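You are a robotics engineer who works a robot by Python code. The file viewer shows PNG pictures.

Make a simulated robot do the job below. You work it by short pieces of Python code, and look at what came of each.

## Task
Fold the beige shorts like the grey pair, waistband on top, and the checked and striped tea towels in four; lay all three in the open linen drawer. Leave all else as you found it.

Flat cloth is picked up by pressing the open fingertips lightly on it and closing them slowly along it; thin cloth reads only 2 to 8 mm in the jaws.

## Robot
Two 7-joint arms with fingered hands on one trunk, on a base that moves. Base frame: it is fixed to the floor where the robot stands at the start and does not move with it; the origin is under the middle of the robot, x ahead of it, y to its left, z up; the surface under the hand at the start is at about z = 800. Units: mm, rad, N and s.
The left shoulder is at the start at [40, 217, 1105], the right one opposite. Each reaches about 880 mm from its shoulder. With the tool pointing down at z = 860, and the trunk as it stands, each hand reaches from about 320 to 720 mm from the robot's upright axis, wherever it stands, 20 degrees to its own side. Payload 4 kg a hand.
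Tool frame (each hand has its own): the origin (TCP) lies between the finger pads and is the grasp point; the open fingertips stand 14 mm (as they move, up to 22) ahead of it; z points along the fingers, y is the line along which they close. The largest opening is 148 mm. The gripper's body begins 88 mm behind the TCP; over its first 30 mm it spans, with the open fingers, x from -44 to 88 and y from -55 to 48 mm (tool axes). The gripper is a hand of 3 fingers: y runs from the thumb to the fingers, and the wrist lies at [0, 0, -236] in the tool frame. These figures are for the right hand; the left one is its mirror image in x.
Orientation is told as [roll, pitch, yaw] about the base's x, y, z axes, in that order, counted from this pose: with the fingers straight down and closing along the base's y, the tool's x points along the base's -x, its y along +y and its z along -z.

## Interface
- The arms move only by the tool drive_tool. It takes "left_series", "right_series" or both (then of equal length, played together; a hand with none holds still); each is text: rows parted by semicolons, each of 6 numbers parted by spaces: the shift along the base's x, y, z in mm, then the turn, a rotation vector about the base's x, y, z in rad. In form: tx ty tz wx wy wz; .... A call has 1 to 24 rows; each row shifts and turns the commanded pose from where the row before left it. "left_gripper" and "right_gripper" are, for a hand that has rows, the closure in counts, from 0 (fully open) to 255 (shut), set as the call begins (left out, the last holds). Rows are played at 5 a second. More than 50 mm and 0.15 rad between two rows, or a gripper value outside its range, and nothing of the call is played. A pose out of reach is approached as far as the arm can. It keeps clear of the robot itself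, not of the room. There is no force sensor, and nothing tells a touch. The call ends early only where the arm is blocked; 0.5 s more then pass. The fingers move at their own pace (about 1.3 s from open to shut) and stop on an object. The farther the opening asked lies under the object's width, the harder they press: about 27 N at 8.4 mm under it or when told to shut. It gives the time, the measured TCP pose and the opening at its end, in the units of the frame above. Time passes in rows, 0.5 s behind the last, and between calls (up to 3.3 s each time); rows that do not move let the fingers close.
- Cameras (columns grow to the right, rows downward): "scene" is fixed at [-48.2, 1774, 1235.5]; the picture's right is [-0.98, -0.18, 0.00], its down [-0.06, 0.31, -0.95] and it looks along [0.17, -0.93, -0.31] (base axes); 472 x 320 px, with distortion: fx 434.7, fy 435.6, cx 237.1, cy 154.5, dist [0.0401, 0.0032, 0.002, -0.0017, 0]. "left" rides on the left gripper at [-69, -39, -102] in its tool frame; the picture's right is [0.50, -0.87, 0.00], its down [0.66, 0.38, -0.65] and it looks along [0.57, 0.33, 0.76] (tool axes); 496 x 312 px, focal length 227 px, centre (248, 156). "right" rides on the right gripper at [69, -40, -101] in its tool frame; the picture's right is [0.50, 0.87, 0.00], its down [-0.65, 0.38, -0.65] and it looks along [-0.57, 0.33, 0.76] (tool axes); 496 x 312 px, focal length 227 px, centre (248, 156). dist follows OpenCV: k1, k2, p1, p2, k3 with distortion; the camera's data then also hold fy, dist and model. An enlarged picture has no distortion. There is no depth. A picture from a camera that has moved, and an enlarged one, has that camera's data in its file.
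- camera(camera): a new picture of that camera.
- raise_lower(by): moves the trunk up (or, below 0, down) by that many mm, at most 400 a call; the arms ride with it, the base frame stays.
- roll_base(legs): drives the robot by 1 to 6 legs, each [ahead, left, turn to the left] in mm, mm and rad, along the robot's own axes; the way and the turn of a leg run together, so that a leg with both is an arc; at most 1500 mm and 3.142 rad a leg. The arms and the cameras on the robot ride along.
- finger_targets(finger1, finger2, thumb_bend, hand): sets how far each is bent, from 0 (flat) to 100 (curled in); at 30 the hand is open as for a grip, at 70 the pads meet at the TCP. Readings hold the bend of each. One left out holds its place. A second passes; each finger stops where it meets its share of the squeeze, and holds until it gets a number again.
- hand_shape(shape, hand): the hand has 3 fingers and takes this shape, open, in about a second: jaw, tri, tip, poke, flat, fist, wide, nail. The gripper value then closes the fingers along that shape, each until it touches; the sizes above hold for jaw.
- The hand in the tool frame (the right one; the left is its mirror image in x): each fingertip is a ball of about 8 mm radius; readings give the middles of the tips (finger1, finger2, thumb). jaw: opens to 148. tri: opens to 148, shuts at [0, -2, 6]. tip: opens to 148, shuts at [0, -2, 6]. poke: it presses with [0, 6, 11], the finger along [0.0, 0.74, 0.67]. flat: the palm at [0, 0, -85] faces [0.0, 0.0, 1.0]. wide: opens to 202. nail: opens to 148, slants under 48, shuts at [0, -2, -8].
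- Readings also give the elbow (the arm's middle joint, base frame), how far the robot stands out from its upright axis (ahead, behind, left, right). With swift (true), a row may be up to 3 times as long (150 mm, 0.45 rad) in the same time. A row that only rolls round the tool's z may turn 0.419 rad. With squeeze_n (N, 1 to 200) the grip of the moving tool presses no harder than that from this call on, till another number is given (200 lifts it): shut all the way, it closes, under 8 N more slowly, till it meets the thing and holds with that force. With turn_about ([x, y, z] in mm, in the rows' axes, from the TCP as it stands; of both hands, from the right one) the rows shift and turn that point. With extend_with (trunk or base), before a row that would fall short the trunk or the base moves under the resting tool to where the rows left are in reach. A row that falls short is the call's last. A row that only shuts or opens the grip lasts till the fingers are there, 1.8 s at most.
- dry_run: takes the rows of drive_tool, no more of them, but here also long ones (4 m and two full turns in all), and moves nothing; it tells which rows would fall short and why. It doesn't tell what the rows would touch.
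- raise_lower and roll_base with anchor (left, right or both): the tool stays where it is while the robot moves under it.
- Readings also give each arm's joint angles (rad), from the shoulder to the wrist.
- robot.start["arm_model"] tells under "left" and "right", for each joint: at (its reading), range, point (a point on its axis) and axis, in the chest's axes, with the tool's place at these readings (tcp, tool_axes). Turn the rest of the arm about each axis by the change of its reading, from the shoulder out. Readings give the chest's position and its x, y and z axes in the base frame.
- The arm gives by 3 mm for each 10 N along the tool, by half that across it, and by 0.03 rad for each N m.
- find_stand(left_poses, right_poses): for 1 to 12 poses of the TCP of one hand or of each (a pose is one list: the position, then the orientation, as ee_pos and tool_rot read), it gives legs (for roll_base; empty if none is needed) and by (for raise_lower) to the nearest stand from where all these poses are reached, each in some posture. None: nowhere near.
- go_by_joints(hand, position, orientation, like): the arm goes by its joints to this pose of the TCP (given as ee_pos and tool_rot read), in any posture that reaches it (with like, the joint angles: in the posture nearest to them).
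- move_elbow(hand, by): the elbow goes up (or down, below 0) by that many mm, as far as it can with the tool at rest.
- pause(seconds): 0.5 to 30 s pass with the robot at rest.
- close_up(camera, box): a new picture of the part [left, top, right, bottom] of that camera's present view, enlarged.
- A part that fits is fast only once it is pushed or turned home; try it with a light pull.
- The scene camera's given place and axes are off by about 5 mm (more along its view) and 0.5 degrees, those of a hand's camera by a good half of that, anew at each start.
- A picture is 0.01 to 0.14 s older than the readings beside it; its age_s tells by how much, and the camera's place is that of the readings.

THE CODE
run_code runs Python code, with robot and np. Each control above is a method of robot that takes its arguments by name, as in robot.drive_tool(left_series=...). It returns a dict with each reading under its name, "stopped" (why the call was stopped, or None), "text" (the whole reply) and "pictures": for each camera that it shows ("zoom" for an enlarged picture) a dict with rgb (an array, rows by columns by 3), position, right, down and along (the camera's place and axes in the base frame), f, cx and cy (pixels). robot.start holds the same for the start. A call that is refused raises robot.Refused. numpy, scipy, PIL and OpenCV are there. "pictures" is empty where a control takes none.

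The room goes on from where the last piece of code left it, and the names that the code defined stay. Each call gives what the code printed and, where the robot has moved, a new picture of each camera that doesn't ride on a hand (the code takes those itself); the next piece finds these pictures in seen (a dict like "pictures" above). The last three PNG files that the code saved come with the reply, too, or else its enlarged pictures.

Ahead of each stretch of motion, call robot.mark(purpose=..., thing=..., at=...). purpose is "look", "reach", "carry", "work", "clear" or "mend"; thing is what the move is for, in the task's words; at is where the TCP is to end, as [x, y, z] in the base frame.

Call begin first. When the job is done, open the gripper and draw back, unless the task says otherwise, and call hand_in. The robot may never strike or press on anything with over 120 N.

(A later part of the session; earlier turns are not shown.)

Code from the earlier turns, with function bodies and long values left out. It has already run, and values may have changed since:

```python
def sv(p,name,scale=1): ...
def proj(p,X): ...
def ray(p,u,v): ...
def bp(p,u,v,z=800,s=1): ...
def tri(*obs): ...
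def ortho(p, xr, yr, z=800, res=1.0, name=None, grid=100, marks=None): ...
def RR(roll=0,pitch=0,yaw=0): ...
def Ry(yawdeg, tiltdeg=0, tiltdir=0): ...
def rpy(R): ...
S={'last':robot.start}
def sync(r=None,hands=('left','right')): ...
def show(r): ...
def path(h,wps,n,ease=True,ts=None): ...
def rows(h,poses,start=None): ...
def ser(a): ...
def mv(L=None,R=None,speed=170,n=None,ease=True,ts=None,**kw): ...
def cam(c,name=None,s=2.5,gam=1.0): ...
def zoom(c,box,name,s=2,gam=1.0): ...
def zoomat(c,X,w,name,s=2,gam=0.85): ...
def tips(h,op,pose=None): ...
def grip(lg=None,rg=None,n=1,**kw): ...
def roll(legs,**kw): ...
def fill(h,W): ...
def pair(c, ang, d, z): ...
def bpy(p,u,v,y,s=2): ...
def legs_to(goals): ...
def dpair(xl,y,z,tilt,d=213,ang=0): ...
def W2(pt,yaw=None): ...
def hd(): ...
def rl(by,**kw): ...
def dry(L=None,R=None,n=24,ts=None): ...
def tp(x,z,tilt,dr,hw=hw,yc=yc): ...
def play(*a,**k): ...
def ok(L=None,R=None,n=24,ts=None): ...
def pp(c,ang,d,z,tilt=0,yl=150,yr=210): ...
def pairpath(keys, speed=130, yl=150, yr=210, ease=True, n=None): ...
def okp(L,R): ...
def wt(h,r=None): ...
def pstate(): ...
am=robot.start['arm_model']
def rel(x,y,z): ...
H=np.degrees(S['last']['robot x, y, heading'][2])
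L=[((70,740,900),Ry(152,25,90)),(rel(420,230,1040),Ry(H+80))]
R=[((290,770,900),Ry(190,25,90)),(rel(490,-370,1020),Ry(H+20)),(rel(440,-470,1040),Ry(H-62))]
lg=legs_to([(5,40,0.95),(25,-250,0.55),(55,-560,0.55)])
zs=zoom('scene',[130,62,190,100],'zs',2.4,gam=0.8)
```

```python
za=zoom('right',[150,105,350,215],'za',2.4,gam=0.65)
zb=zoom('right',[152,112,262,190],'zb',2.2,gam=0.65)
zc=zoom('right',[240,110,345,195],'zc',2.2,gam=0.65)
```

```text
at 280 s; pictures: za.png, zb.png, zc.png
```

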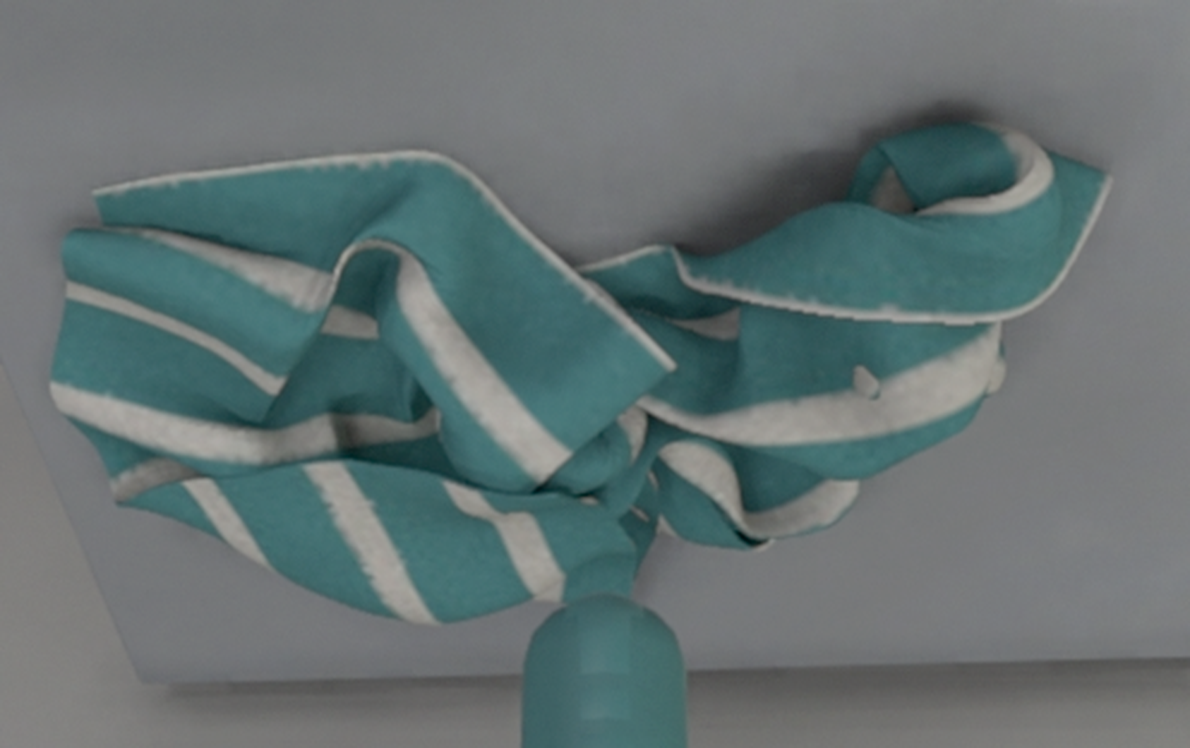

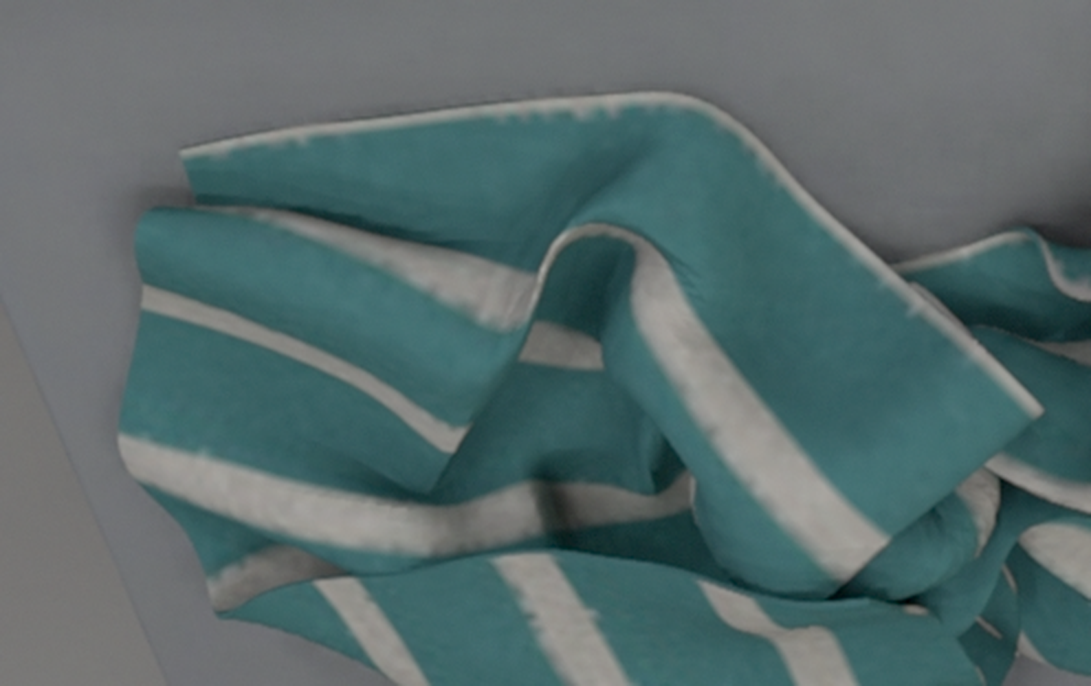

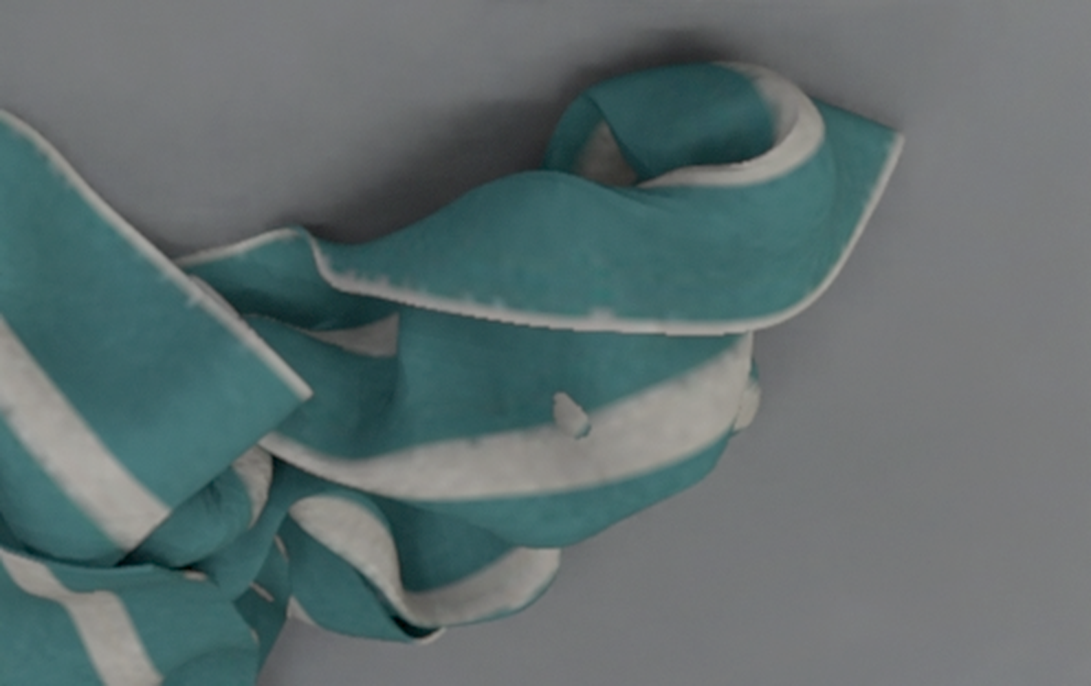

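```python
C1=tri((za,95,192,2.4),(zs,916,428,2.4)); C2=tri((za,675,367,2.4),(zs,603,268,2.4)); C3=tri((za,1110,178,2.4),(zs,553,574,2.4))
print(C1,C2,C3)
print('C1 at 803',bp(za,95,192,803,2.4),'bend',bp(za,435,155,803,2.4),tri((za,435,155,2.4),(zs,855,477,2.4)),'C3 at 803',bp(za,1110,178,803,2.4))
print('table corner',bp(za,140,683,800,2.4),bp(za,0,350,800,2.4),bp(za,1190,658,800,2.4))
ortho(za,(700,1060),(-960,-500),803,0.5,'or.png',50);
zs2=zoom('scene',[152,72,182,92],'zs2',2.4,gam=0.7)
```

```text
(array([ 822.42096822, -874.74764639,  802.1322514 ]), [1.6, 1.6]) (array([ 853.31275299, -701.08102987,  868.49729738]), [13.5, 13.5]) (array([ 829.58906232, -568.21686832,  800.24765774]), [7.5, 7.5])
C1 at 803 [ 823.74159125 -874.39108645  803.        ] bend [ 810.84048603 -772.03418419  803.        ] (array([ 809.72917656, -772.28145659,  802.3853218 ]), [1.3, 1.3]) C3 at 803 [ 818.90949658 -572.96313188  803.        ]
table corner [1073.14947234 -915.39752991  800.        ] [ 888.46184541 -922.03124586  800.        ] [1055.9667446  -479.04641783  800.        ]
at 280 s; pictures: or.png, zs2.png
```

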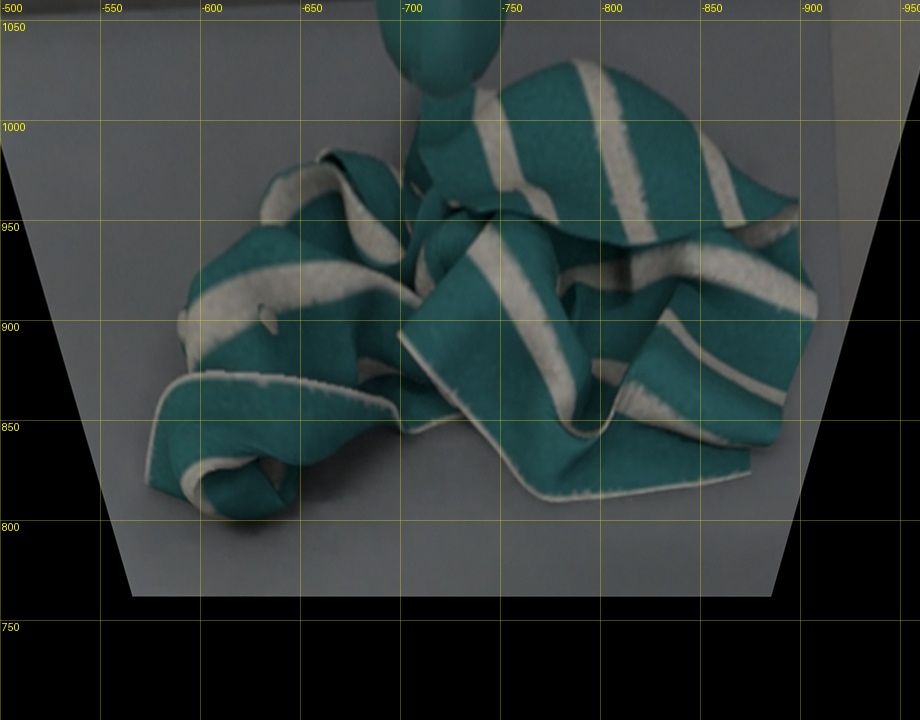

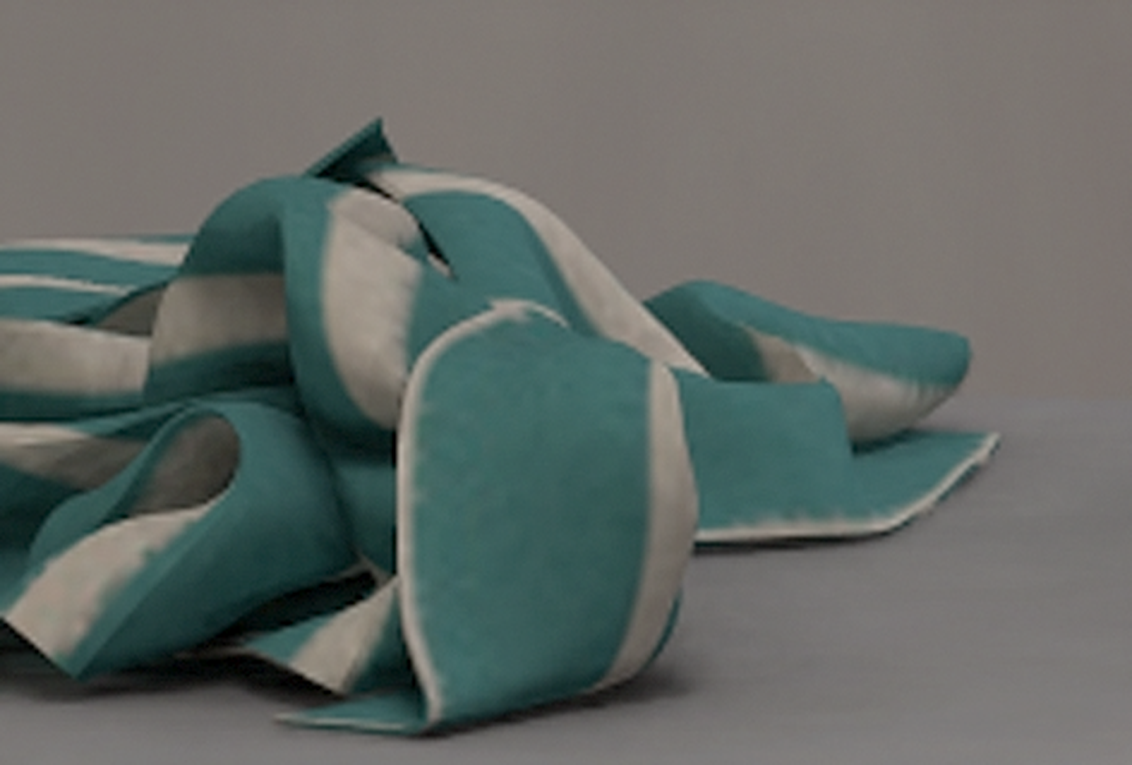

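```python
pl=cam('left','l.png',2,gam=0.7)
print(proj(pl,np.array([[835,-580,820.]])))
print('scene tip',bp(zs2,277,718,802,2.4),'scene bend',bp(zs2,435,724,802,2.4),tri((za,1110,178,2.4),(zs2,435,724,2.4)))
print('C1',tri((za,95,192,2.4),(zs2,1000,437,2.4)),'fold tip',tri((za,68,235,2.4),(zs2,968,345,2.4)))
zd=zoom('right',[155,120,205,160],'zd',2.2,gam=0.6)
ze=zoom('scene',[168,76,183,88],'ze',2.2,gam=0.6)
```

```text
[[509.23072323 207.19790898]]
scene tip [ 842.64214944 -584.13979849  802.        ] scene bend [ 816.89984733 -583.52501937  802.        ] (array([ 815.36784148, -574.6936146 ,  804.76551503]), [2.0, 2.0])
C1 (array([ 821.82794062, -874.80778024,  801.97362346]), [2.2, 2.2]) fold tip (array([ 827.92845332, -880.00550928,  816.41690939]), [1.6, 1.6])
at 280 s; pictures: l.png, zd.png, ze.png
```

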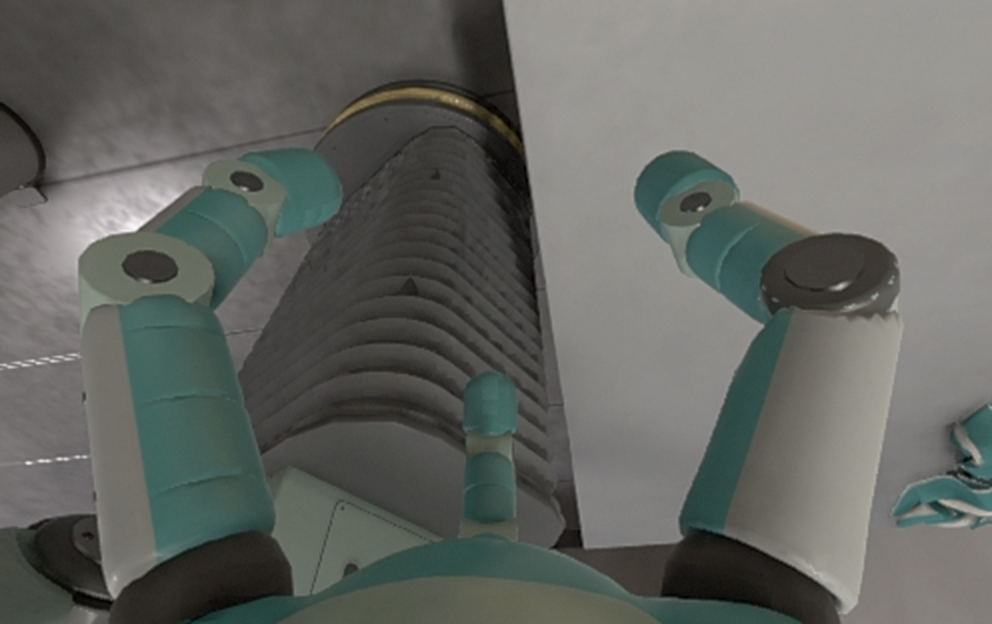

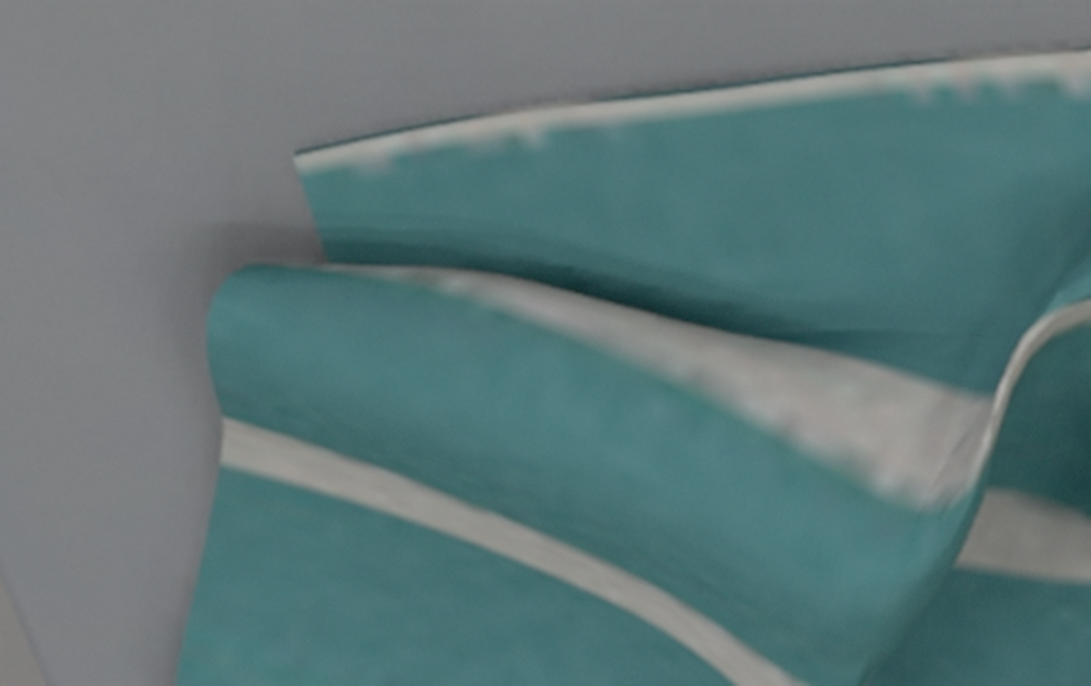

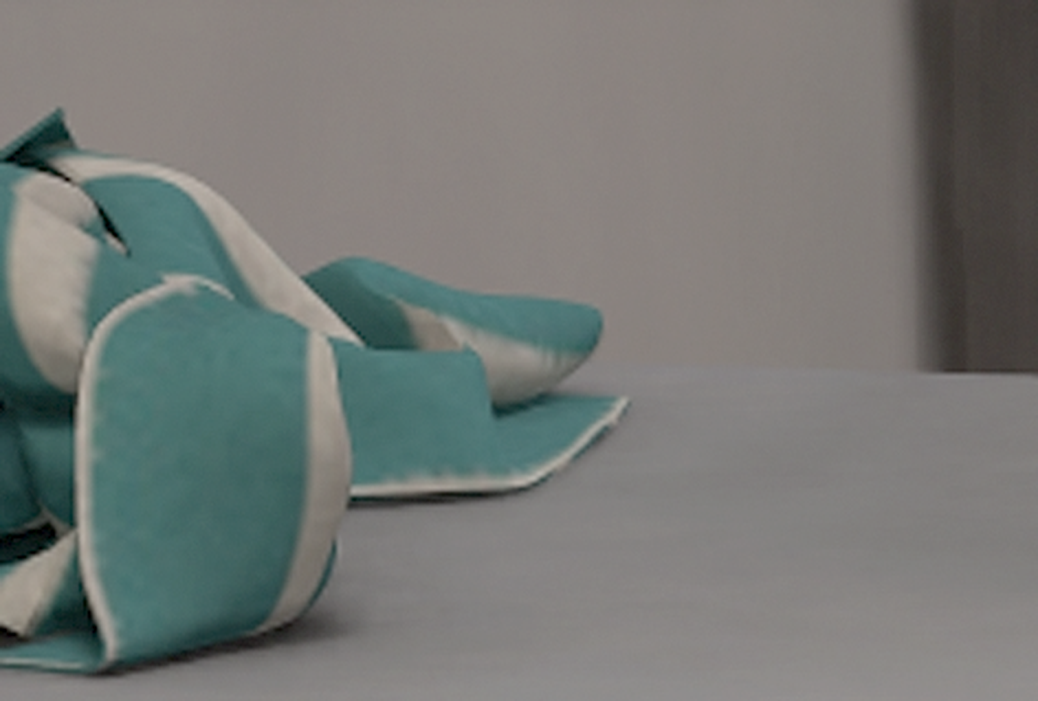

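```python
robot.mark(purpose='reach',thing='striped tea towel',at=[817,-832,815])
Rq=Ry(36.7)
R=[((770,-810,900),Ry(25)),((795,-834.5,845),Rq),((796,-834.7,826),None)]
print(ok(None,R+[((819,-832,819),None),((819,-832,813),None)]))
```

```text
True
at 280 s; pictures: scene
```

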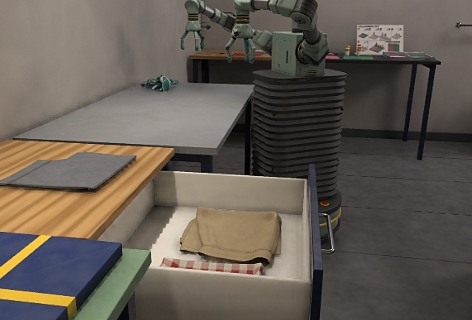

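```python
r=mv(None,R,speed=170,rg=171); print(np.round(wt('right'),1))
pr=cam('right','r.png',2,gam=0.65); ortho(pr,(760,920),(-920,-720),803,0.25,'or.png',20,marks=wt('right'));
ze=zoom('scene',[160,70,190,90],'ze',2.2,gam=0.6)
```

```text
t 282.2 stopped None base [50.6, -564.5, 0.559] chest z 1056.1
  left [286.8, -144.2, 1039.5] [0.007, -0.001, 1.951] open 93.3 cmd [ 287.  -143.7 1039.2] elb [21.8, -50.0, 1243.7] q [2.342, 0.78, -1.923, 1.862, -1.665, 1.998, 0.166]
  right [795.1, -833.4, 827.4] [-0.001, -0.001, 0.643] open 47.6 cmd [ 796.  -834.7  826. ] elb [521.5, -904.0, 1082.1] q [1.754, 1.133, -1.883, 0.951, -1.99, 1.803, 0.719]
[[ 763.1 -837.7  820.6]
 [ 806.9 -804.3  821.3]
 [ 814.2 -859.4  822.4]]
at 282 s; pictures: scene, r.png, or.png, ze.png
```

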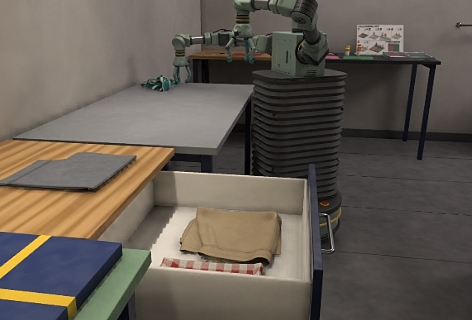

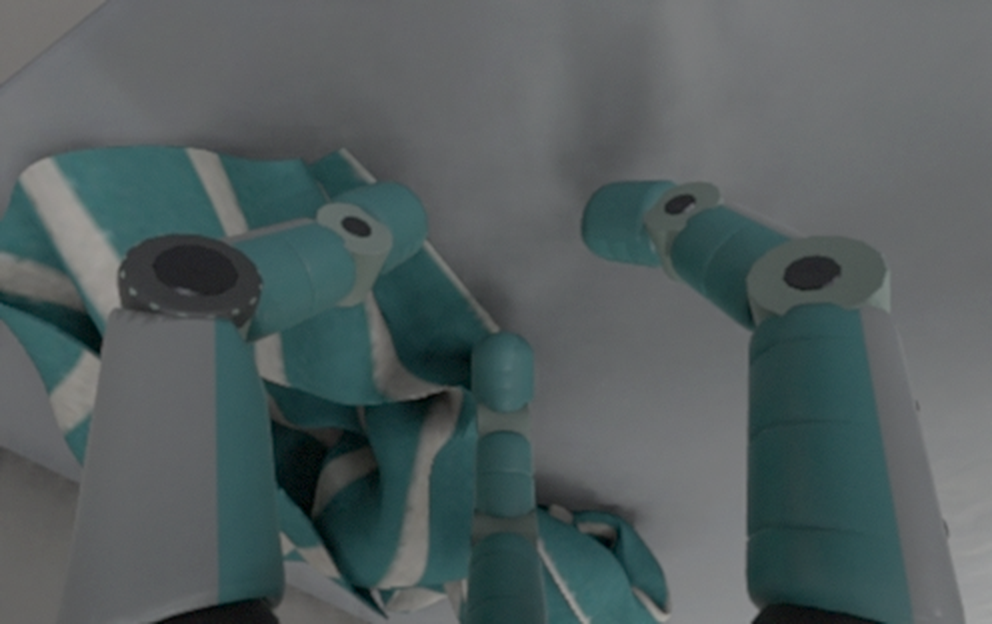

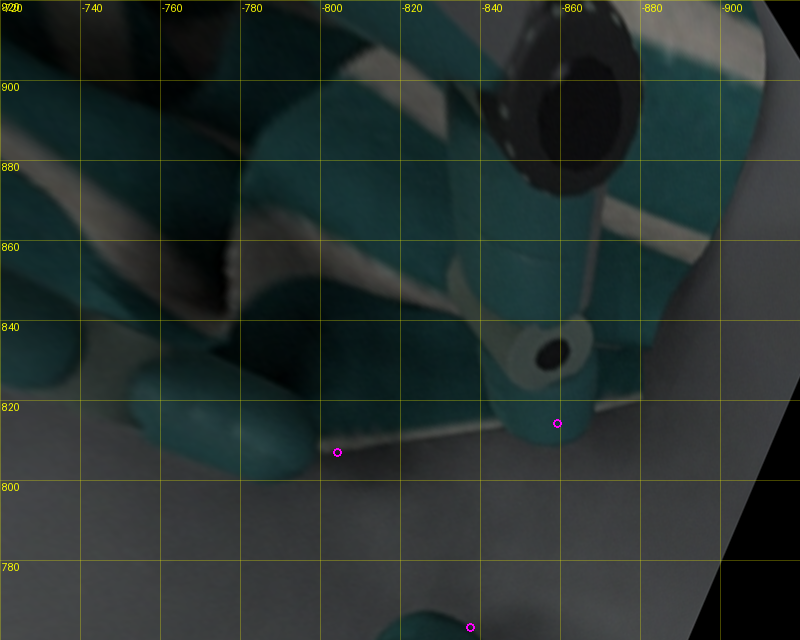

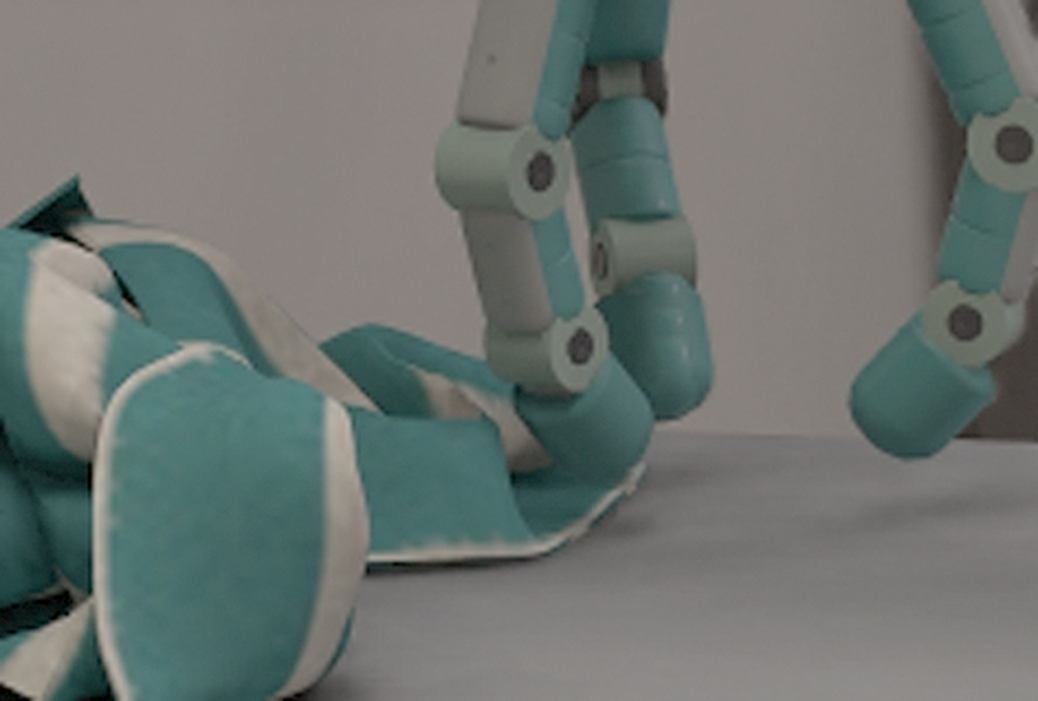

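```python
R=[((799,-835.5,819),None),((817,-834.5,818.5),None),((817.5,-834.5,812.5),None)]
r=mv(None,R,n=5,ease=False,ts=[1,3.5,5]); print(np.round(wt('right'),1))
pr=cam('right','r.png',2,gam=0.55); 
ze=zoom('scene',[160,70,190,90],'ze',2.2,gam=0.6)
```

```text
t 283.7 stopped None base [50.6, -564.5, 0.559] chest z 1057.7
  left [286.3, -144.1, 1040.4] [0.005, 0.001, 1.951] open 93.3 cmd [ 287.  -143.7 1039.2] elb [23.7, -49.3, 1247.9] q [2.342, 0.778, -1.923, 1.862, -1.665, 1.998, 0.166]
  right [818.2, -832.9, 815.7] [-0.004, -0.002, 0.643] open 48.4 cmd [ 817.5 -834.5  812.5] elb [534.8, -872.1, 1072.6] q [1.684, 1.035, -1.868, 0.728, -1.936, 1.777, 0.609]
[[ 786.2 -837.3  808.8]
 [ 830.7 -804.6  809.8]
 [ 837.3 -858.9  810.8]]
at 284 s; pictures: scene, r.png, ze.png
```

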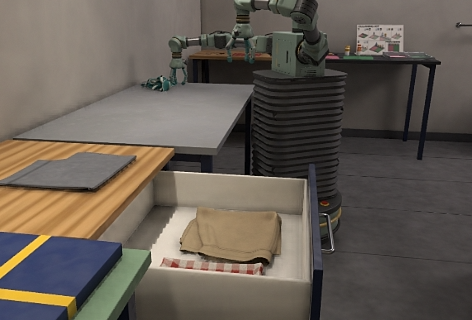

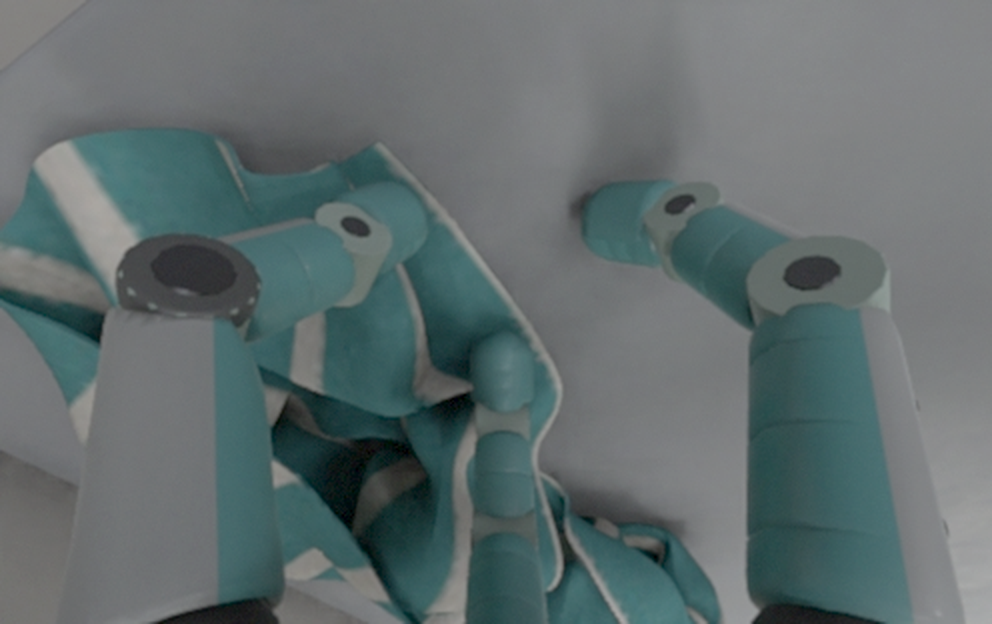

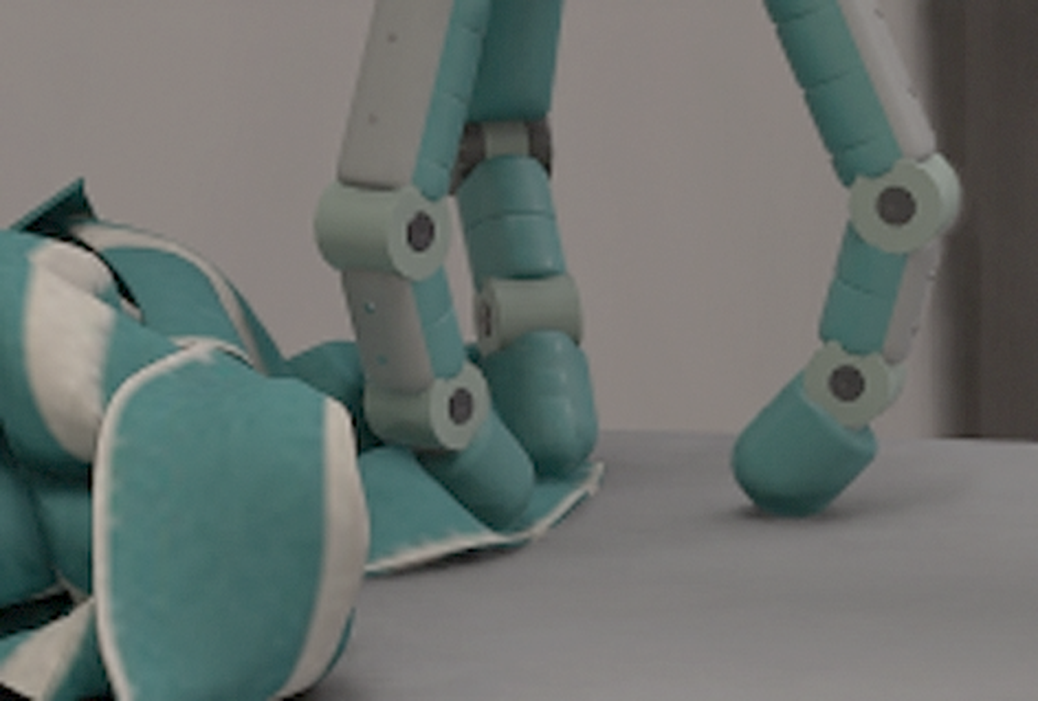

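```python
im=ortho(pr,(790,890),(-900,-760),802.5,0.16,'or.png',20,marks=wt('right'))
print([np.round(bp(pr,u,v,802.5,2),1) for u,v in((380,143),(440,205),(500,285),(555,365))])
zd=zoom('right',[140,55,290,215],'zd',2.2,gam=0.55)
```

```text
[array([ 828.8, -880.1,  802.5]), array([ 823. , -859.3,  802.5]), array([ 818.6, -827.7,  802.5]), array([ 814.3, -786.1,  802.5])]
at 284 s; pictures: or.png, zd.png
```

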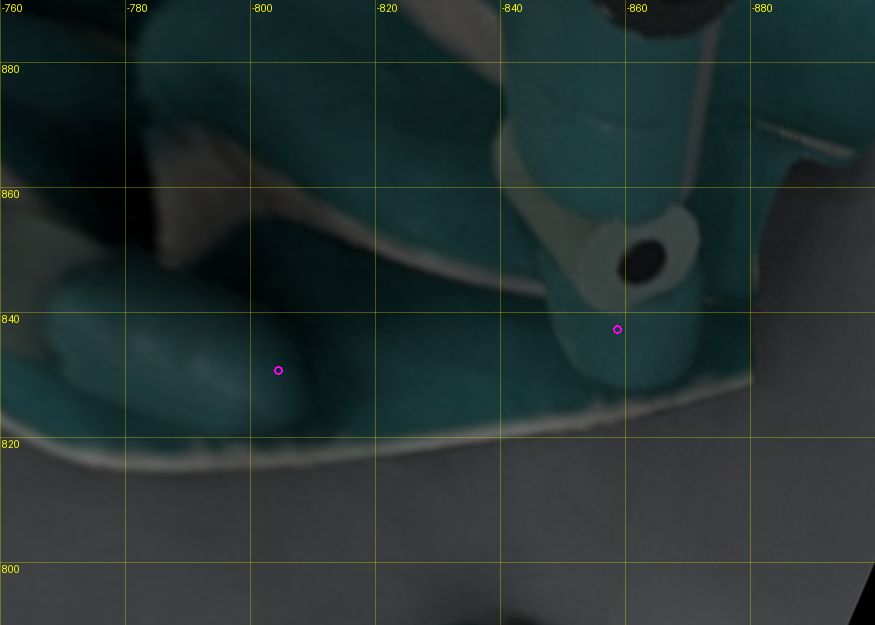

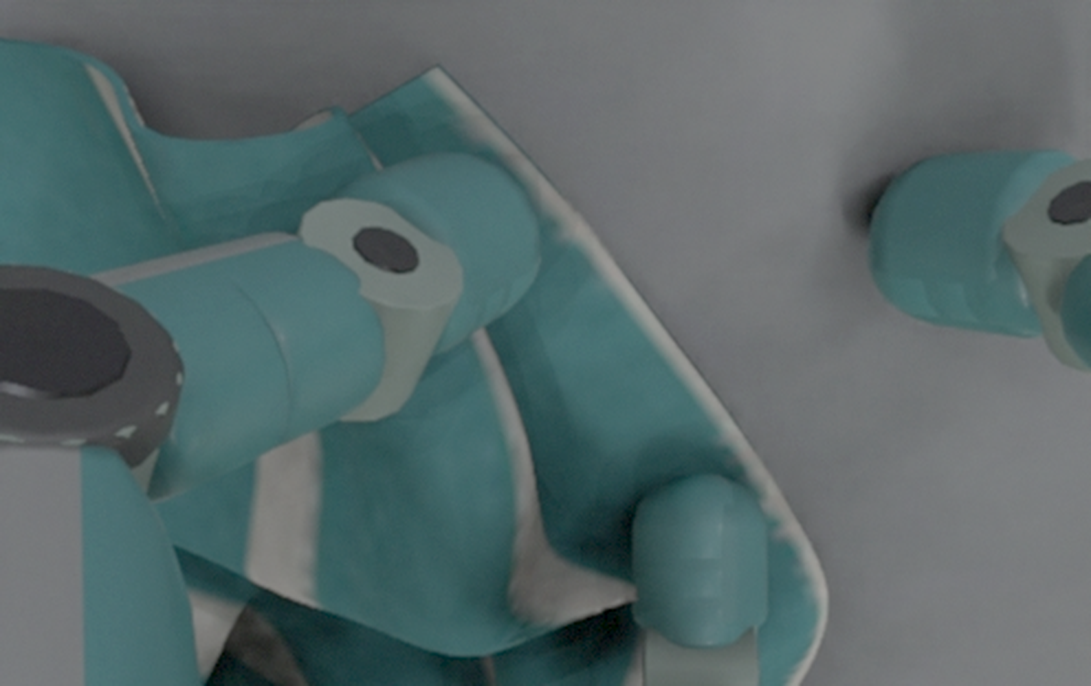

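```python
r=robot.finger_targets(hand='right',finger1=52,finger2=71,thumb_bend=71); show(r); print(r['right_bend'],r['right_fingertips'])
if r['right_bend'][1]<66 or r['right_bend'][2]<66:
    r=mv(None,[((817.5,-834.5,817.5),None)],n=2); print(r['right_bend'],r['right_fingertips'])
t=np.array(r['right_fingertips']); print(np.linalg.norm(t[1]-t[2]))
pr=cam('right'); zd=zoom('right',[150,55,330,215],'zd',2.2,gam=0.55)
ze=zoom('scene',[160,70,190,90],'ze',2.2,gam=0.6)
```

```text
t 284.8 stopped None base [50.6, -564.5, 0.559] chest z 1057.6
  left [286.4, -144.0, 1040.2] [0.007, 0.001, 1.951] open 93.3 cmd [ 287.  -143.7 1039.2] elb [23.7, -49.3, 1247.9] q [2.342, 0.778, -1.923, 1.862, -1.665, 1.998, 0.166]
  right [818.9, -830.0, 816.2] [0.001, -0.003, 0.644] open 30.3 cmd [ 817.5 -834.5  812.5] elb [538.0, -871.0, 1072.5] q [1.684, 1.031, -1.868, 0.726, -1.934, 1.778, 0.607]
[52.0, 68.0, 70.0] [[34.5, 20.2, 6.1], [-9.7, 5.2, 5.4], [0.0, -8.5, 6.8]]
16.844583699219164
at 285 s; pictures: scene, zd.png, ze.png
```

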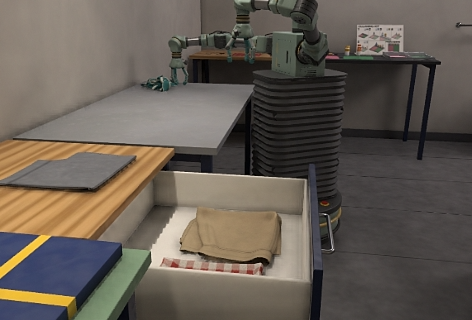

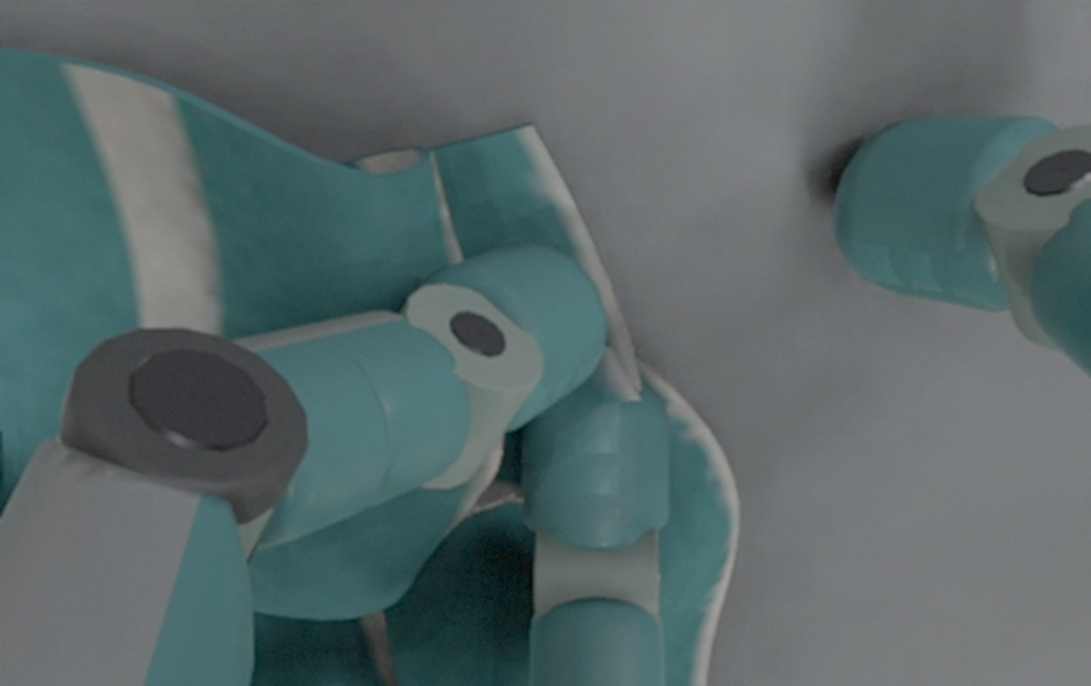

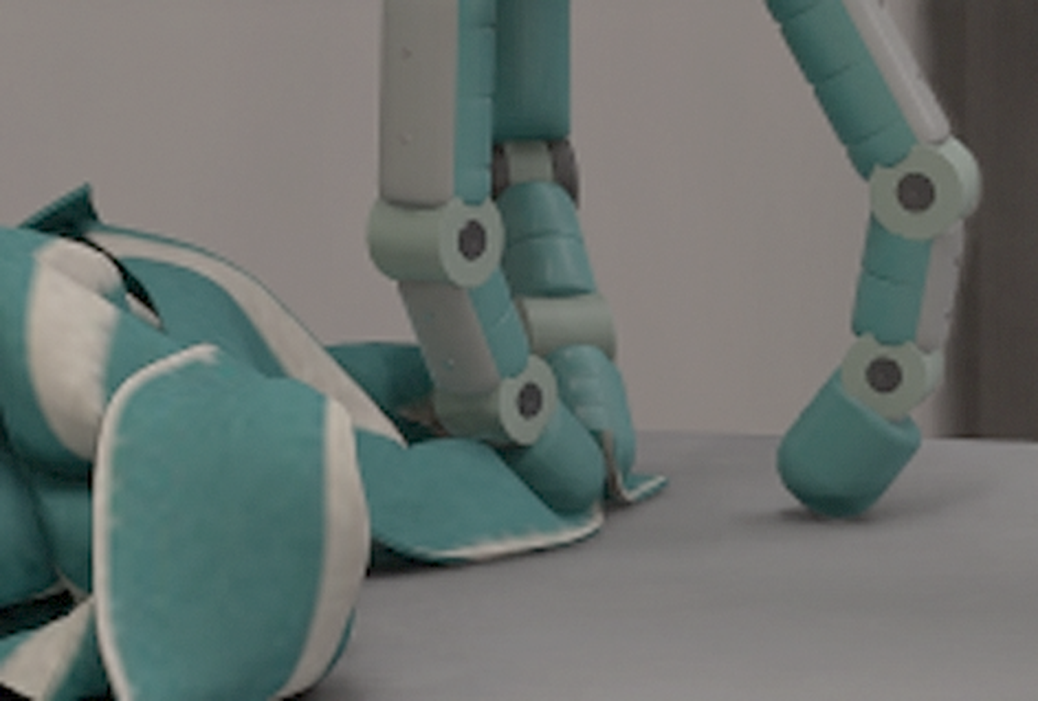

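```python
robot.mark(purpose='work',thing='striped tea towel',at=[670,-840,900])
R=[((812,-834.5,850),None),((760,-836,890),None),((672,-838,905),None)]
assert ok(None,R)
r=mv(None,R,speed=130); print(r['right_bend'])
pr=cam('right','r.png',2,gam=0.6)
zs=zoom('scene',[135,55,205,100],'zs',2.4,gam=0.65)
```

```text
t 287.0 stopped None base [50.6, -564.5, 0.559] chest z 1057.0
  left [287.2, -142.7, 1040.4] [0.007, -0.001, 1.951] open 93.3 cmd [ 287.  -143.7 1039.2] elb [27.4, -50.0, 1243.6] q [2.34, 0.777, -1.925, 1.859, -1.665, 1.998, 0.162]
  right [671.7, -837.5, 907.4] [-0.002, -0.001, 0.643] open 30.3 cmd [ 672. -838.  905.] elb [445.1, -998.4, 1089.7] q [2.138, 1.454, -1.927, 1.634, -2.281, 2.211, 0.878]
[52.0, 68.0, 70.0]
at 287 s; pictures: scene, r.png, zs.png
```

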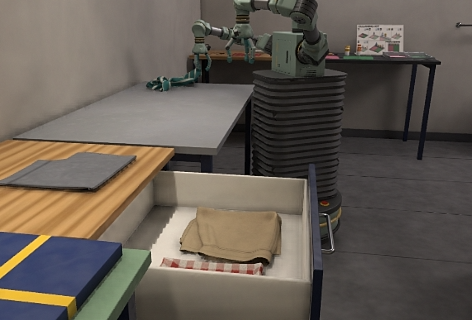

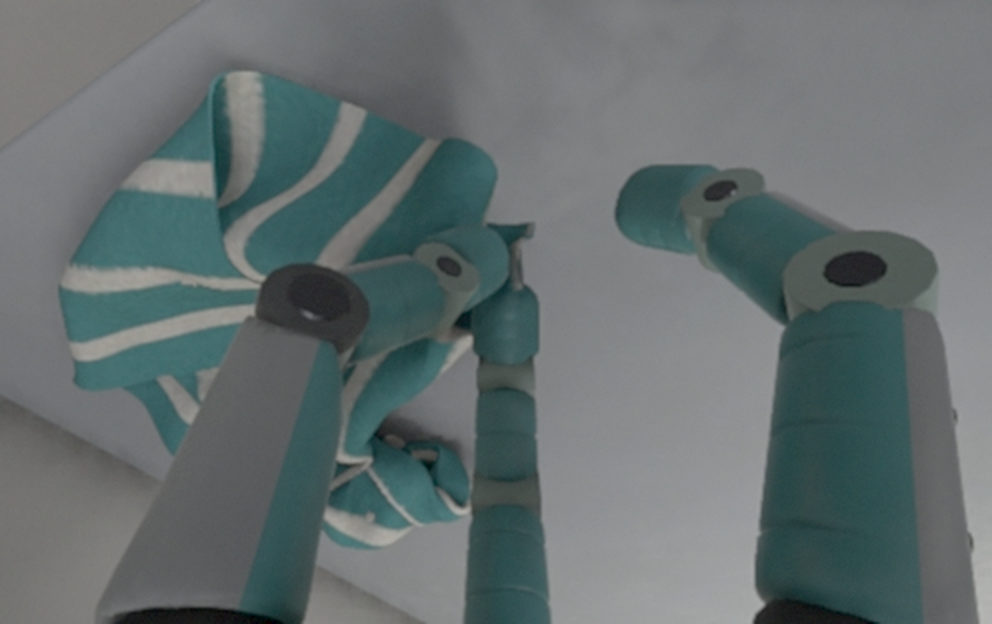

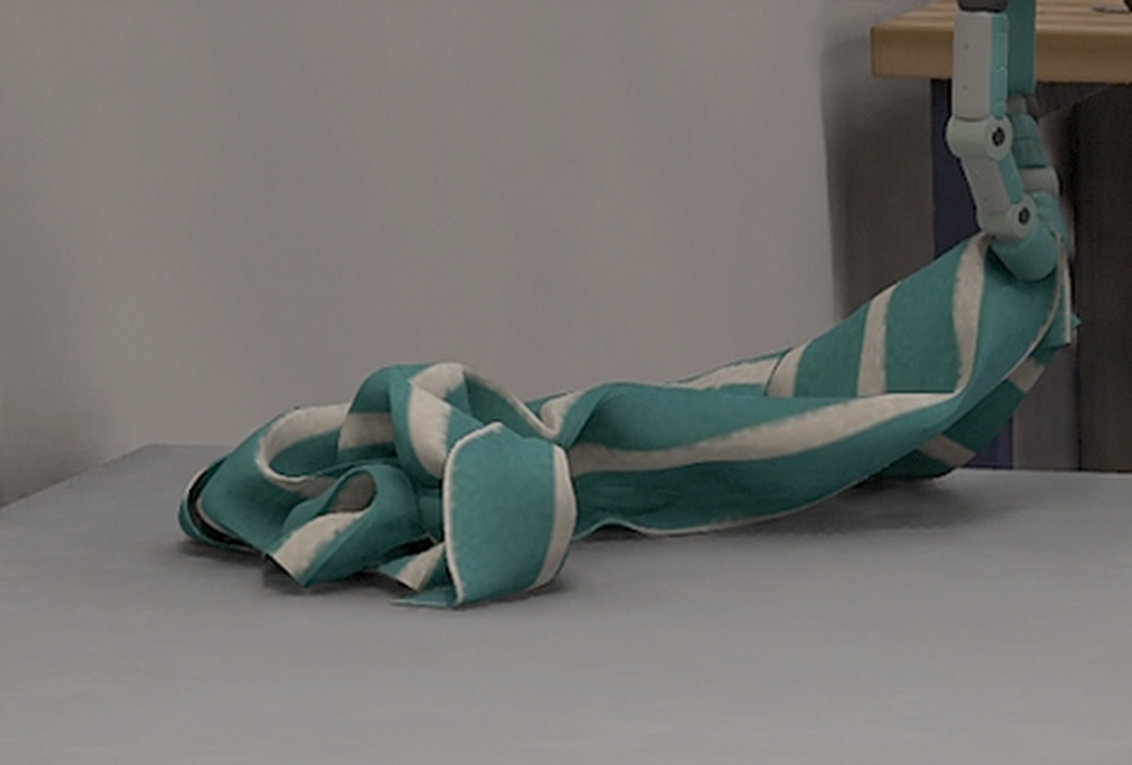

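```python
robot.mark(purpose='reach',thing='striped tea towel',at=[740,-545,940])
H=np.degrees(S['last']['robot x, y, heading'][2])
L=[(rel(655,205,945),Ry(H+59+8.6,25,H-15+8.6))]
assert ok(L,None)
r=mv(L,None,speed=200,lg=178)
lg=legs_to([(58,-650,-0.15)]); print(lg)
r=roll(lg,anchor='right'); print(r['right_bend'], r['text'][:200])
pl=cam('left','l.png',2,gam=0.65); pr=cam('right','r.png',2,gam=0.6)
```

```text
t 289.2 stopped None base [50.6, -564.5, 0.559] chest z 1057.0
  left [497.8, -45.1, 945.0] [-0.42, -0.117, 1.76] open 43.0 cmd [497.2 -43.3 945. ] elb [128.1, -48.3, 1164.7] q [1.946, 0.604, -1.871, 1.471, -1.962, 1.415, 0.082]
  right [671.6, -837.6, 907.4] [-0.001, 0.001, 0.643] open 30.3 cmd [ 672. -838.  905.] elb [445.1, -998.4, 1089.7] q [2.14, 1.454, -1.927, 1.634, -2.281, 2.213, 0.876]
[[-10.3, -87.0, -0.709]]
t 295.8 stopped None base [61.5, -653.5, -0.147] chest z 1056.4
  left [735.9, -544.9, 946.2] [-0.423, -0.116, 1.059] open 43.0 cmd [ 735.9 -544.9  946.2] elb [452.2, -305.6, 1165.1] q [1.95, 0.606, -1.871, 1.478, -1.963, 1.417, 0.087]
  right [673.7, -837.4, 908.0] [-0.004, 0.002, 0.643] open 30.3 cmd [ 673.7 -837.4  908. ] elb [416.5, -955.2, 1136.6] q [1.805, 0.164, -1.789, 0.881, -1.908, 1.923, 0.852]
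[52.0, 68.0, 70.0] t: 295.8
left_ee_pos: [735.9, -544.9, 946.2]
left_tool_rot: [-0.423, -0.116, 1.059]
left_opening: 43.0
left_shape: jaw
left_bend: [58.0, 58.0, 59.0]
left_fingertips: [[-25.4, 14.7, 5.5], [26.3, 14.6,
at 296 s; pictures: scene, l.png, r.png
```

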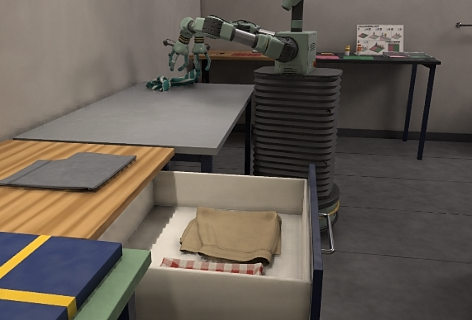

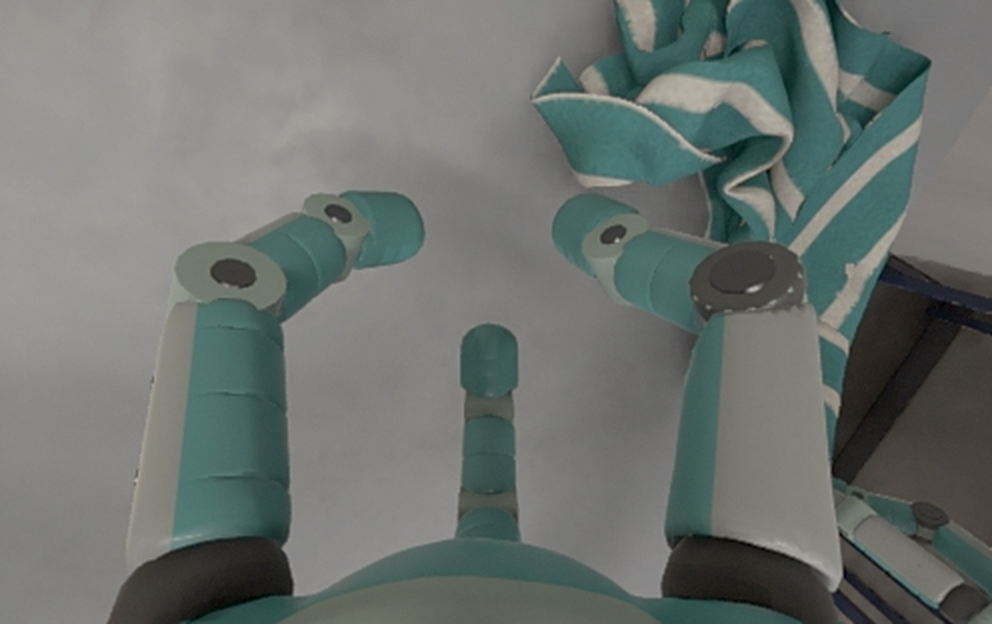

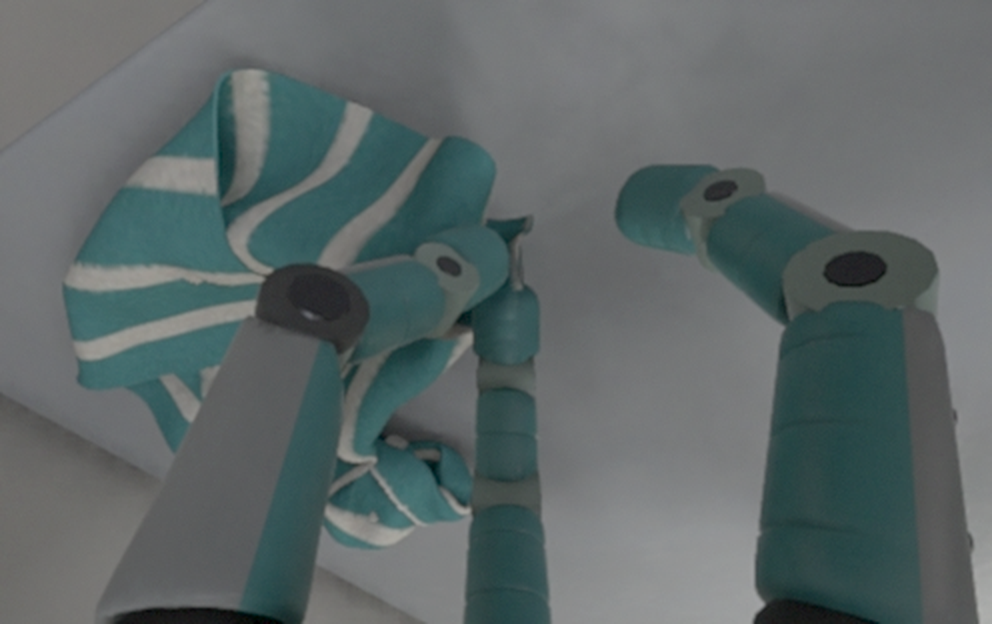

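```python
zl=zoom('left',[255,10,425,130],'zl',2.4,gam=0.65)
zs=zoom('scene',[145,72,185,96],'zs',2.4,gam=0.65)
zr=zoom('right',[155,195,245,280],'zr',2.0,gam=0.55)
```

```text
at 296 s; pictures: zl.png, zs.png, zr.png
```

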